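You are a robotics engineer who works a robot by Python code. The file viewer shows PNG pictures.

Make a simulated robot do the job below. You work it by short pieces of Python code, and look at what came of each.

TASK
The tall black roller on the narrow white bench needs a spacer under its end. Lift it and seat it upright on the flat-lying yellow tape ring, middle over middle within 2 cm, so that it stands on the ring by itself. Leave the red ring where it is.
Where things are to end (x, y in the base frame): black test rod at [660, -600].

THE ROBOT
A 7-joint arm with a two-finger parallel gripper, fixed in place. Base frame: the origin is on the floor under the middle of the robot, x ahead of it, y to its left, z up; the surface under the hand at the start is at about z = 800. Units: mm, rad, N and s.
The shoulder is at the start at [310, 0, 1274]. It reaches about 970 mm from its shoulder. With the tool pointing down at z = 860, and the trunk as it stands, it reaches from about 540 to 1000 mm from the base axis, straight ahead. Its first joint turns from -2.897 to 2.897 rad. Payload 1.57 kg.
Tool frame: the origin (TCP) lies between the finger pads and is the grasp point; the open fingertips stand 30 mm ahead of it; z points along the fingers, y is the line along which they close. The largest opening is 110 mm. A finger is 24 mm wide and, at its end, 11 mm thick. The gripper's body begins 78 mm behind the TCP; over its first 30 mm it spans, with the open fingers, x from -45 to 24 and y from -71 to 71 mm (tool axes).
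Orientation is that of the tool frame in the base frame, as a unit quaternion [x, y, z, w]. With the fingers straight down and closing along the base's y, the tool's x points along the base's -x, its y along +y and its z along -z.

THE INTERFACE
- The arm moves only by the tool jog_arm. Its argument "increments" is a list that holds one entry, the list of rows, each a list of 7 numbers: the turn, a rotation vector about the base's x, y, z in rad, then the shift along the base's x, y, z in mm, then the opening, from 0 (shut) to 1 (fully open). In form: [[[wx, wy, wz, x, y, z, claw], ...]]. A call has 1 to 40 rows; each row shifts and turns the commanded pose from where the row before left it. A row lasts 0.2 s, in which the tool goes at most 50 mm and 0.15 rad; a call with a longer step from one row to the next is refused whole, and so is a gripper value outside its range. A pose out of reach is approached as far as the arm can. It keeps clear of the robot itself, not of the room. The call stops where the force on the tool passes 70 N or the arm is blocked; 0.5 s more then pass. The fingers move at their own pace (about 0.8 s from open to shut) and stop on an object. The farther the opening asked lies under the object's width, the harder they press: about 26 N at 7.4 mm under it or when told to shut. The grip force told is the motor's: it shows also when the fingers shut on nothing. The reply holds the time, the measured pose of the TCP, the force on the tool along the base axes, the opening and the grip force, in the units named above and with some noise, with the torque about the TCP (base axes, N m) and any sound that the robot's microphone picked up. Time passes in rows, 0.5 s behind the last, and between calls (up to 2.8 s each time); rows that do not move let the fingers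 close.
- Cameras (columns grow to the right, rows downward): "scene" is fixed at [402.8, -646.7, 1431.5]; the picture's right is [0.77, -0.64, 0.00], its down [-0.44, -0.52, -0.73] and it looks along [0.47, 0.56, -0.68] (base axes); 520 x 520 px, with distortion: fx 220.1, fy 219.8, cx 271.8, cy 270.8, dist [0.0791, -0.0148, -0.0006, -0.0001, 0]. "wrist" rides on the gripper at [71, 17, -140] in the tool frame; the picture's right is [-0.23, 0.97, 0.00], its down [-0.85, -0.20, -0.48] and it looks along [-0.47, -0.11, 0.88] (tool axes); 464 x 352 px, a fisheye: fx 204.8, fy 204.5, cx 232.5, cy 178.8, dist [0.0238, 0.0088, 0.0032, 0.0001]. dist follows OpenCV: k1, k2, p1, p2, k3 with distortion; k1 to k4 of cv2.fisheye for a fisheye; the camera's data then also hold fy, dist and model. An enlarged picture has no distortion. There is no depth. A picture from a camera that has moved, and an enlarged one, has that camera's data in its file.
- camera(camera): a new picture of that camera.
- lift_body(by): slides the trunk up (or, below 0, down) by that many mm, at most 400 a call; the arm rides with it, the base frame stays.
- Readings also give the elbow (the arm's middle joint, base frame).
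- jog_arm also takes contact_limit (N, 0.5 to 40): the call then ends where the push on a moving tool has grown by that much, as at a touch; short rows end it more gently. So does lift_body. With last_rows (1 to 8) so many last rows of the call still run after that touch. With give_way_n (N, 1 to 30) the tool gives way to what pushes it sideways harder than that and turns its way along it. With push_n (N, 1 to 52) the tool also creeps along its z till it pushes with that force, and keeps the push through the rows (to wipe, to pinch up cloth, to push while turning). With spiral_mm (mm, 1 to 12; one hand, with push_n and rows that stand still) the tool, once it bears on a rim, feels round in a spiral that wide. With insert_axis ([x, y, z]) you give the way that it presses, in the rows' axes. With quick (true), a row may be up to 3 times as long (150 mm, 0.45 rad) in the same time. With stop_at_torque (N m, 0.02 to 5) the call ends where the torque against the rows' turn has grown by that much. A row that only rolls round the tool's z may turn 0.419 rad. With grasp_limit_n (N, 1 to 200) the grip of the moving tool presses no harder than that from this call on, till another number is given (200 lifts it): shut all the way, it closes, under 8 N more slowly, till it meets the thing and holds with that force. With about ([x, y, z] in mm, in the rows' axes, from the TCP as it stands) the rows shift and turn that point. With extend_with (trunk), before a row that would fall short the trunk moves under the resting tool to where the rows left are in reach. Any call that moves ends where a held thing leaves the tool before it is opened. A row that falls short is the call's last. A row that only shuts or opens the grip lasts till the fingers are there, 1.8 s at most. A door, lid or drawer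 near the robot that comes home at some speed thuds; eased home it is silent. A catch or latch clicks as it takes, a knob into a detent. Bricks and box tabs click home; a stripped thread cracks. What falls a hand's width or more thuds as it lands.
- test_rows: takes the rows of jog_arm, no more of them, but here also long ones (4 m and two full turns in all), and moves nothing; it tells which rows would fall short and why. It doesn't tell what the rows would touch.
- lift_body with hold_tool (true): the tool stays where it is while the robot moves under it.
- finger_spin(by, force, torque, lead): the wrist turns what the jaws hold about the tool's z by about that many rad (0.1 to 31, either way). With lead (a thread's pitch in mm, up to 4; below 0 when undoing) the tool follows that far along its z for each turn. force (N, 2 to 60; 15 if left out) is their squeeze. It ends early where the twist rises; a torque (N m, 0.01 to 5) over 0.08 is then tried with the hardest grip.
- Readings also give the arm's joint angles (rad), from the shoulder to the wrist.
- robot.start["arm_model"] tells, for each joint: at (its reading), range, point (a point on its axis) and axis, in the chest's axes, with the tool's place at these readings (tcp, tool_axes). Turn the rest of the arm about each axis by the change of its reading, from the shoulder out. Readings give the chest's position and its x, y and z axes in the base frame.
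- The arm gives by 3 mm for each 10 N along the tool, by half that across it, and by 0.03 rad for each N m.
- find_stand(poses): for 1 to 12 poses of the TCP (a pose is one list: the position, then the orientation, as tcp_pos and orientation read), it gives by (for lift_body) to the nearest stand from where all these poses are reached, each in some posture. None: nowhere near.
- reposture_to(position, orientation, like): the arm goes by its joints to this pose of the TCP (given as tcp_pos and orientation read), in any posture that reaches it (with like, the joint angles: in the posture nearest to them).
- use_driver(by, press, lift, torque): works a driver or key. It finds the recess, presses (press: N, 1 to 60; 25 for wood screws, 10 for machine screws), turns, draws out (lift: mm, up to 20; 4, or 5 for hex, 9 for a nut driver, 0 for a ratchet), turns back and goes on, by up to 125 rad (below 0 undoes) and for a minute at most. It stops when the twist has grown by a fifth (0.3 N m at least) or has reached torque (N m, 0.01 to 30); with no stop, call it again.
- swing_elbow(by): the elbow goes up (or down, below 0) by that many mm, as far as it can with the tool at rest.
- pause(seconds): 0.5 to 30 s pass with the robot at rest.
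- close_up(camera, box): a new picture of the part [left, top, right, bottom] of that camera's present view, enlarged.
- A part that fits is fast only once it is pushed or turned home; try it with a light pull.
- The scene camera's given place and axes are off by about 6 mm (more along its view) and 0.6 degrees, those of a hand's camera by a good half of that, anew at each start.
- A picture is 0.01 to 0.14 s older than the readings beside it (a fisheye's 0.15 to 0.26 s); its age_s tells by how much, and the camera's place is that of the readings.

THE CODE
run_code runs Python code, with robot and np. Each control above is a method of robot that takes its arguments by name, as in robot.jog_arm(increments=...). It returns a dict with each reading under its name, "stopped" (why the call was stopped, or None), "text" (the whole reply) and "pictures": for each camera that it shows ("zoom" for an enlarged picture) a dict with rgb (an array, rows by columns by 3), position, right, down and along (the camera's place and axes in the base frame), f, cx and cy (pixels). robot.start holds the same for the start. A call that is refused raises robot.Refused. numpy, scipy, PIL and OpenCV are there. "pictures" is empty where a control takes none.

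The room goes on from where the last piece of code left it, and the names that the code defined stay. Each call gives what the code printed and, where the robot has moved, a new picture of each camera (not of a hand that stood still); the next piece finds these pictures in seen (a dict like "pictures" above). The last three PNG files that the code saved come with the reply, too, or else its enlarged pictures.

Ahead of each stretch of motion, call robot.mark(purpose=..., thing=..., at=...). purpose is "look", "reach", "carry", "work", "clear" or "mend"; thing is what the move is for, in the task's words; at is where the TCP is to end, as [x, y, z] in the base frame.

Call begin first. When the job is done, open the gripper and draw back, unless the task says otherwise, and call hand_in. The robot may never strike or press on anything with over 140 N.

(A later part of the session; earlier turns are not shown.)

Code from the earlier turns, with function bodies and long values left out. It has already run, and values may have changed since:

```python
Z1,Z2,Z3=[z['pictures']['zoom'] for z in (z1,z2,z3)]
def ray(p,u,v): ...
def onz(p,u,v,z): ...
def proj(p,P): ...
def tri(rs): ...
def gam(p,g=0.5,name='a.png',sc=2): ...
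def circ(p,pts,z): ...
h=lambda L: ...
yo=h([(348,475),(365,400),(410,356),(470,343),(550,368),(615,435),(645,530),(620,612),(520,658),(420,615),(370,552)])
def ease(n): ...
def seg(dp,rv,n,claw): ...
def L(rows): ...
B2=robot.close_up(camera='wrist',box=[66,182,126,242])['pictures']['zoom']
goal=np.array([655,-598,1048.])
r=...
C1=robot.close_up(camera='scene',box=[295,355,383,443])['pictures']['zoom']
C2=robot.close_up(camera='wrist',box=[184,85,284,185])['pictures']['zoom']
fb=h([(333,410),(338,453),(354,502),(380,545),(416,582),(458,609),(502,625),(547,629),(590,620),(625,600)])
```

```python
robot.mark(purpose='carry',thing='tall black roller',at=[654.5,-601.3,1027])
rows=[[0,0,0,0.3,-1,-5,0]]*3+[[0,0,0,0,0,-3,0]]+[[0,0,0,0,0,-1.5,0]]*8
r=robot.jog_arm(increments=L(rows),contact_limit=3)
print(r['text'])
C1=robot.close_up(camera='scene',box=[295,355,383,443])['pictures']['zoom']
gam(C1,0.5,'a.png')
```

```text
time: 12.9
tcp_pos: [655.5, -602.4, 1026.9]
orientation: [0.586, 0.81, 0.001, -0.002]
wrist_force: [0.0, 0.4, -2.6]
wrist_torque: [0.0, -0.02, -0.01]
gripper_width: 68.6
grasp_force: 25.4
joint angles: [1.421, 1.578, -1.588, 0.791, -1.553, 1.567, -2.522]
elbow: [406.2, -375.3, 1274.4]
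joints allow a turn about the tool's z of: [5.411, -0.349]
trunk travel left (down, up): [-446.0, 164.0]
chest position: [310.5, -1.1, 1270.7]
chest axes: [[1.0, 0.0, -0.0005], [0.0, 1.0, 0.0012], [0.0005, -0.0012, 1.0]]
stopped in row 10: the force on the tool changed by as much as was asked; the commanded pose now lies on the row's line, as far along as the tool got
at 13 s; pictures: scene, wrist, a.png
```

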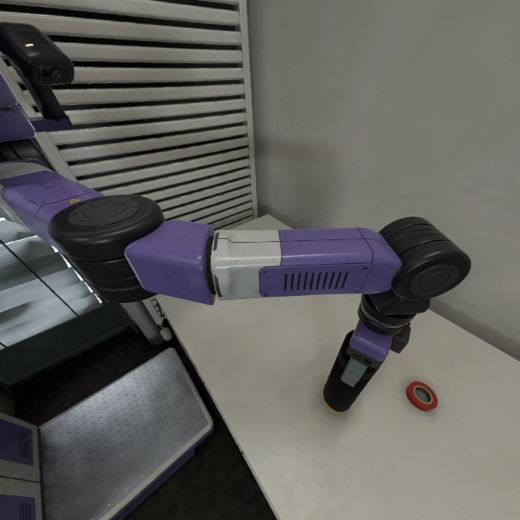

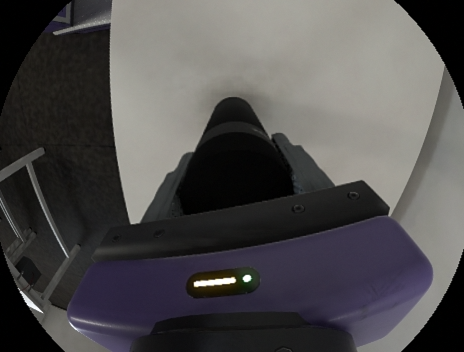

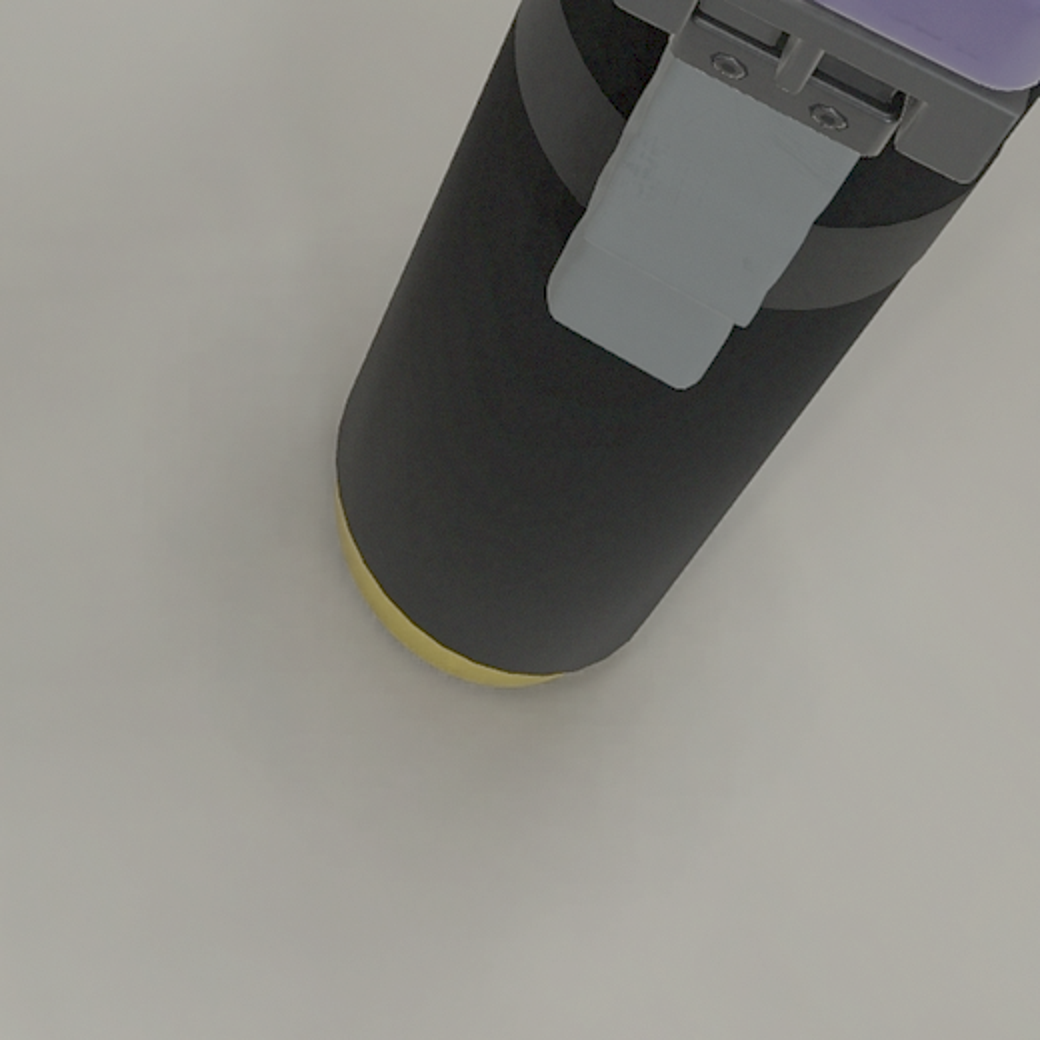

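```python
fb2=h([(336,460),(341,500),(357,548),(384,591),(419,628),(460,654),(505,670),(549,674),(590,666),(625,646)])
a,_=circ(C1,fb2,822);b,_=circ(Z2,yo,822);print(a,b)
print(robot.test_rows(increments=[[[0,0,0,0,0,135,1]]])['text'])
if np.linalg.norm(a[:2]-b[:2])<6:
    robot.mark(purpose='clear',thing='tall black roller',at=[655.5,-602.4,1161])
    rows=[[0,0,0,0,0,-1,0],[0,0,0,0,0,0,0.7],[0,0,0,0,0,0,1]]+seg([0,0,135],[0,0,0],7,1)
    r=robot.jog_arm(increments=L(rows))
    print(r['text'])
    D1=robot.close_up(camera='scene',box=[290,290,430,430])['pictures']['zoom']
    D2=robot.close_up(camera='wrist',box=[184,75,284,175])['pictures']['zoom']
    gam(D1,0.5,'a.png');gam(D2,0.5,'b.png')
```

```text
[ 657.40610251 -597.64282213   34.91205088] [ 654.91921987 -597.38455368   30.50493424]
every row is in reach
time: 15.8
tcp_pos: [656.8, -601.3, 1160.8]
orientation: [0.585, 0.811, 0.001, -0.001]
wrist_force: [-0.1, 0.6, -0.6]
wrist_torque: [-0.01, 0.03, 0.0]
gripper_width: 109.6
grasp_force: 0.0
joint angles: [1.365, 1.759, -1.532, 0.66, -1.484, 1.742, -2.585]
elbow: [426.0, -357.6, 1343.9]
joints allow a turn about the tool's z of: [5.585, -0.349]
trunk travel left (down, up): [-446.0, 164.0]
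chest position: [310.4, -0.9, 1270.8]
chest axes: [[1.0, 0.0, -0.0005], [0.0, 1.0, 0.001], [0.0005, -0.001, 1.0]]
at 16 s; pictures: scene, wrist, a.png, b.png
```

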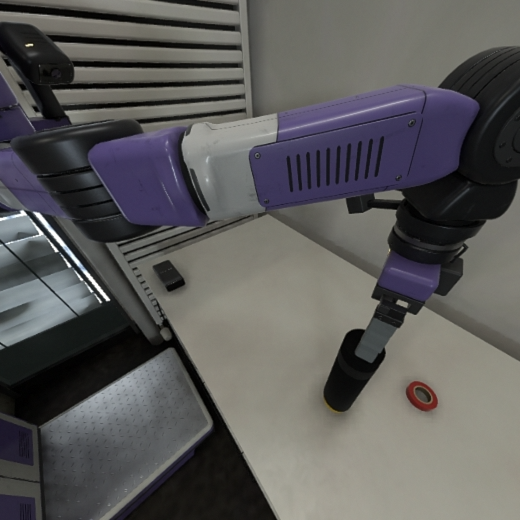

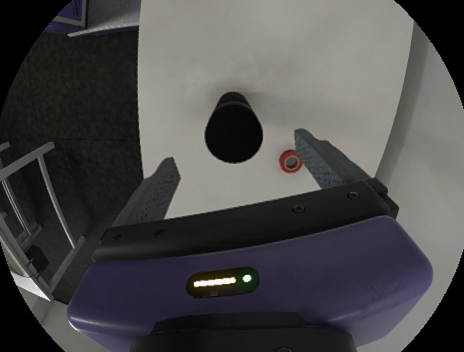

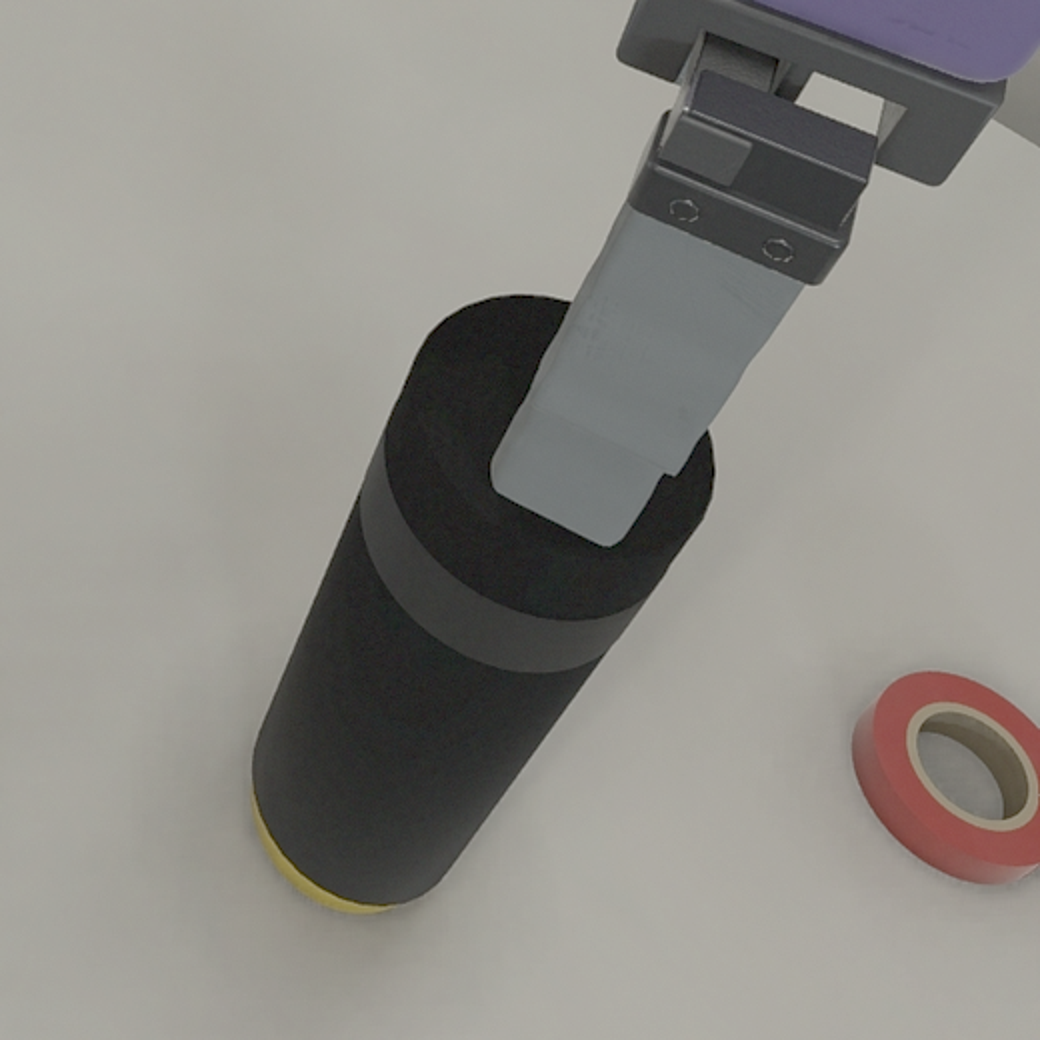

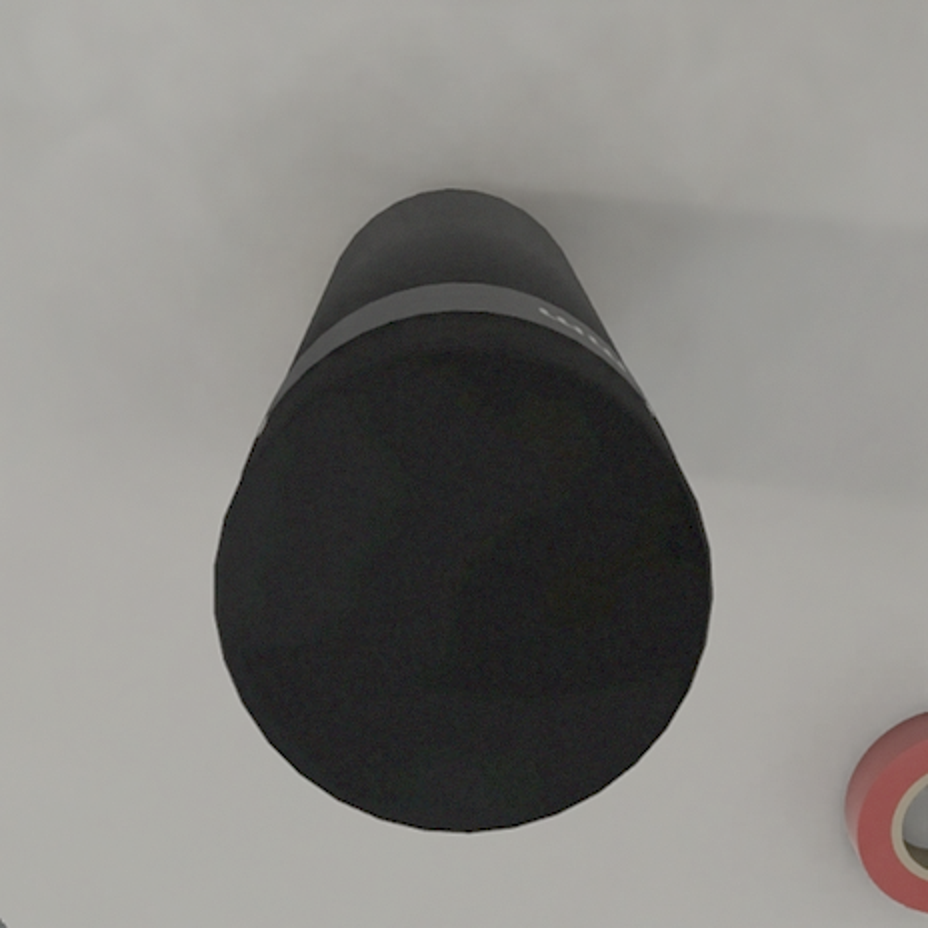

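```python
print('top',circ(D2,h([(214,580),(224,660),(268,742),(337,800),(424,829),(514,826),(598,793),(667,732),(706,646),(712,580)]),1068))
print('foot wrist',circ(D2,h([(340,257),(368,218),(407,196),(451,188),(497,196),(536,220),(565,255)]),820))
print('foot scene',circ(D1,h([(252,770),(255,796),(266,826),(283,853),(305,876),(331,893),(359,903),(387,905),(413,901),(435,887)]),822))
print('ring now',circ(D1,h([(253,815),(263,845),(290,882),(322,904),(355,913),(385,910)]),803))
print('red now/before',onz(D1,486,383,822),onz(Z3,270,255,822))
```

```text
top (array([ 658.91635076, -601.12028349,   34.88558546]), np.float64(0.3082383807693745))
foot wrist (array([ 657.85755291, -600.26404971,   34.9161629 ]), np.float64(0.37863499919319565))
foot scene (array([ 658.1562116 , -597.79168393,   34.91135315]), np.float64(0.22758091456514506))
ring now (array([ 656.02026057, -597.52290213,   30.75958966]), np.float64(0.023533549008671883))
red now/before [ 820.89551073 -726.61410798  822.        ] [ 821.06046119 -727.07964863  822.        ]
at 16 s; pictures: none, as the robot has not moved
```

Request:
hand_in()

```text
Handed in.
```

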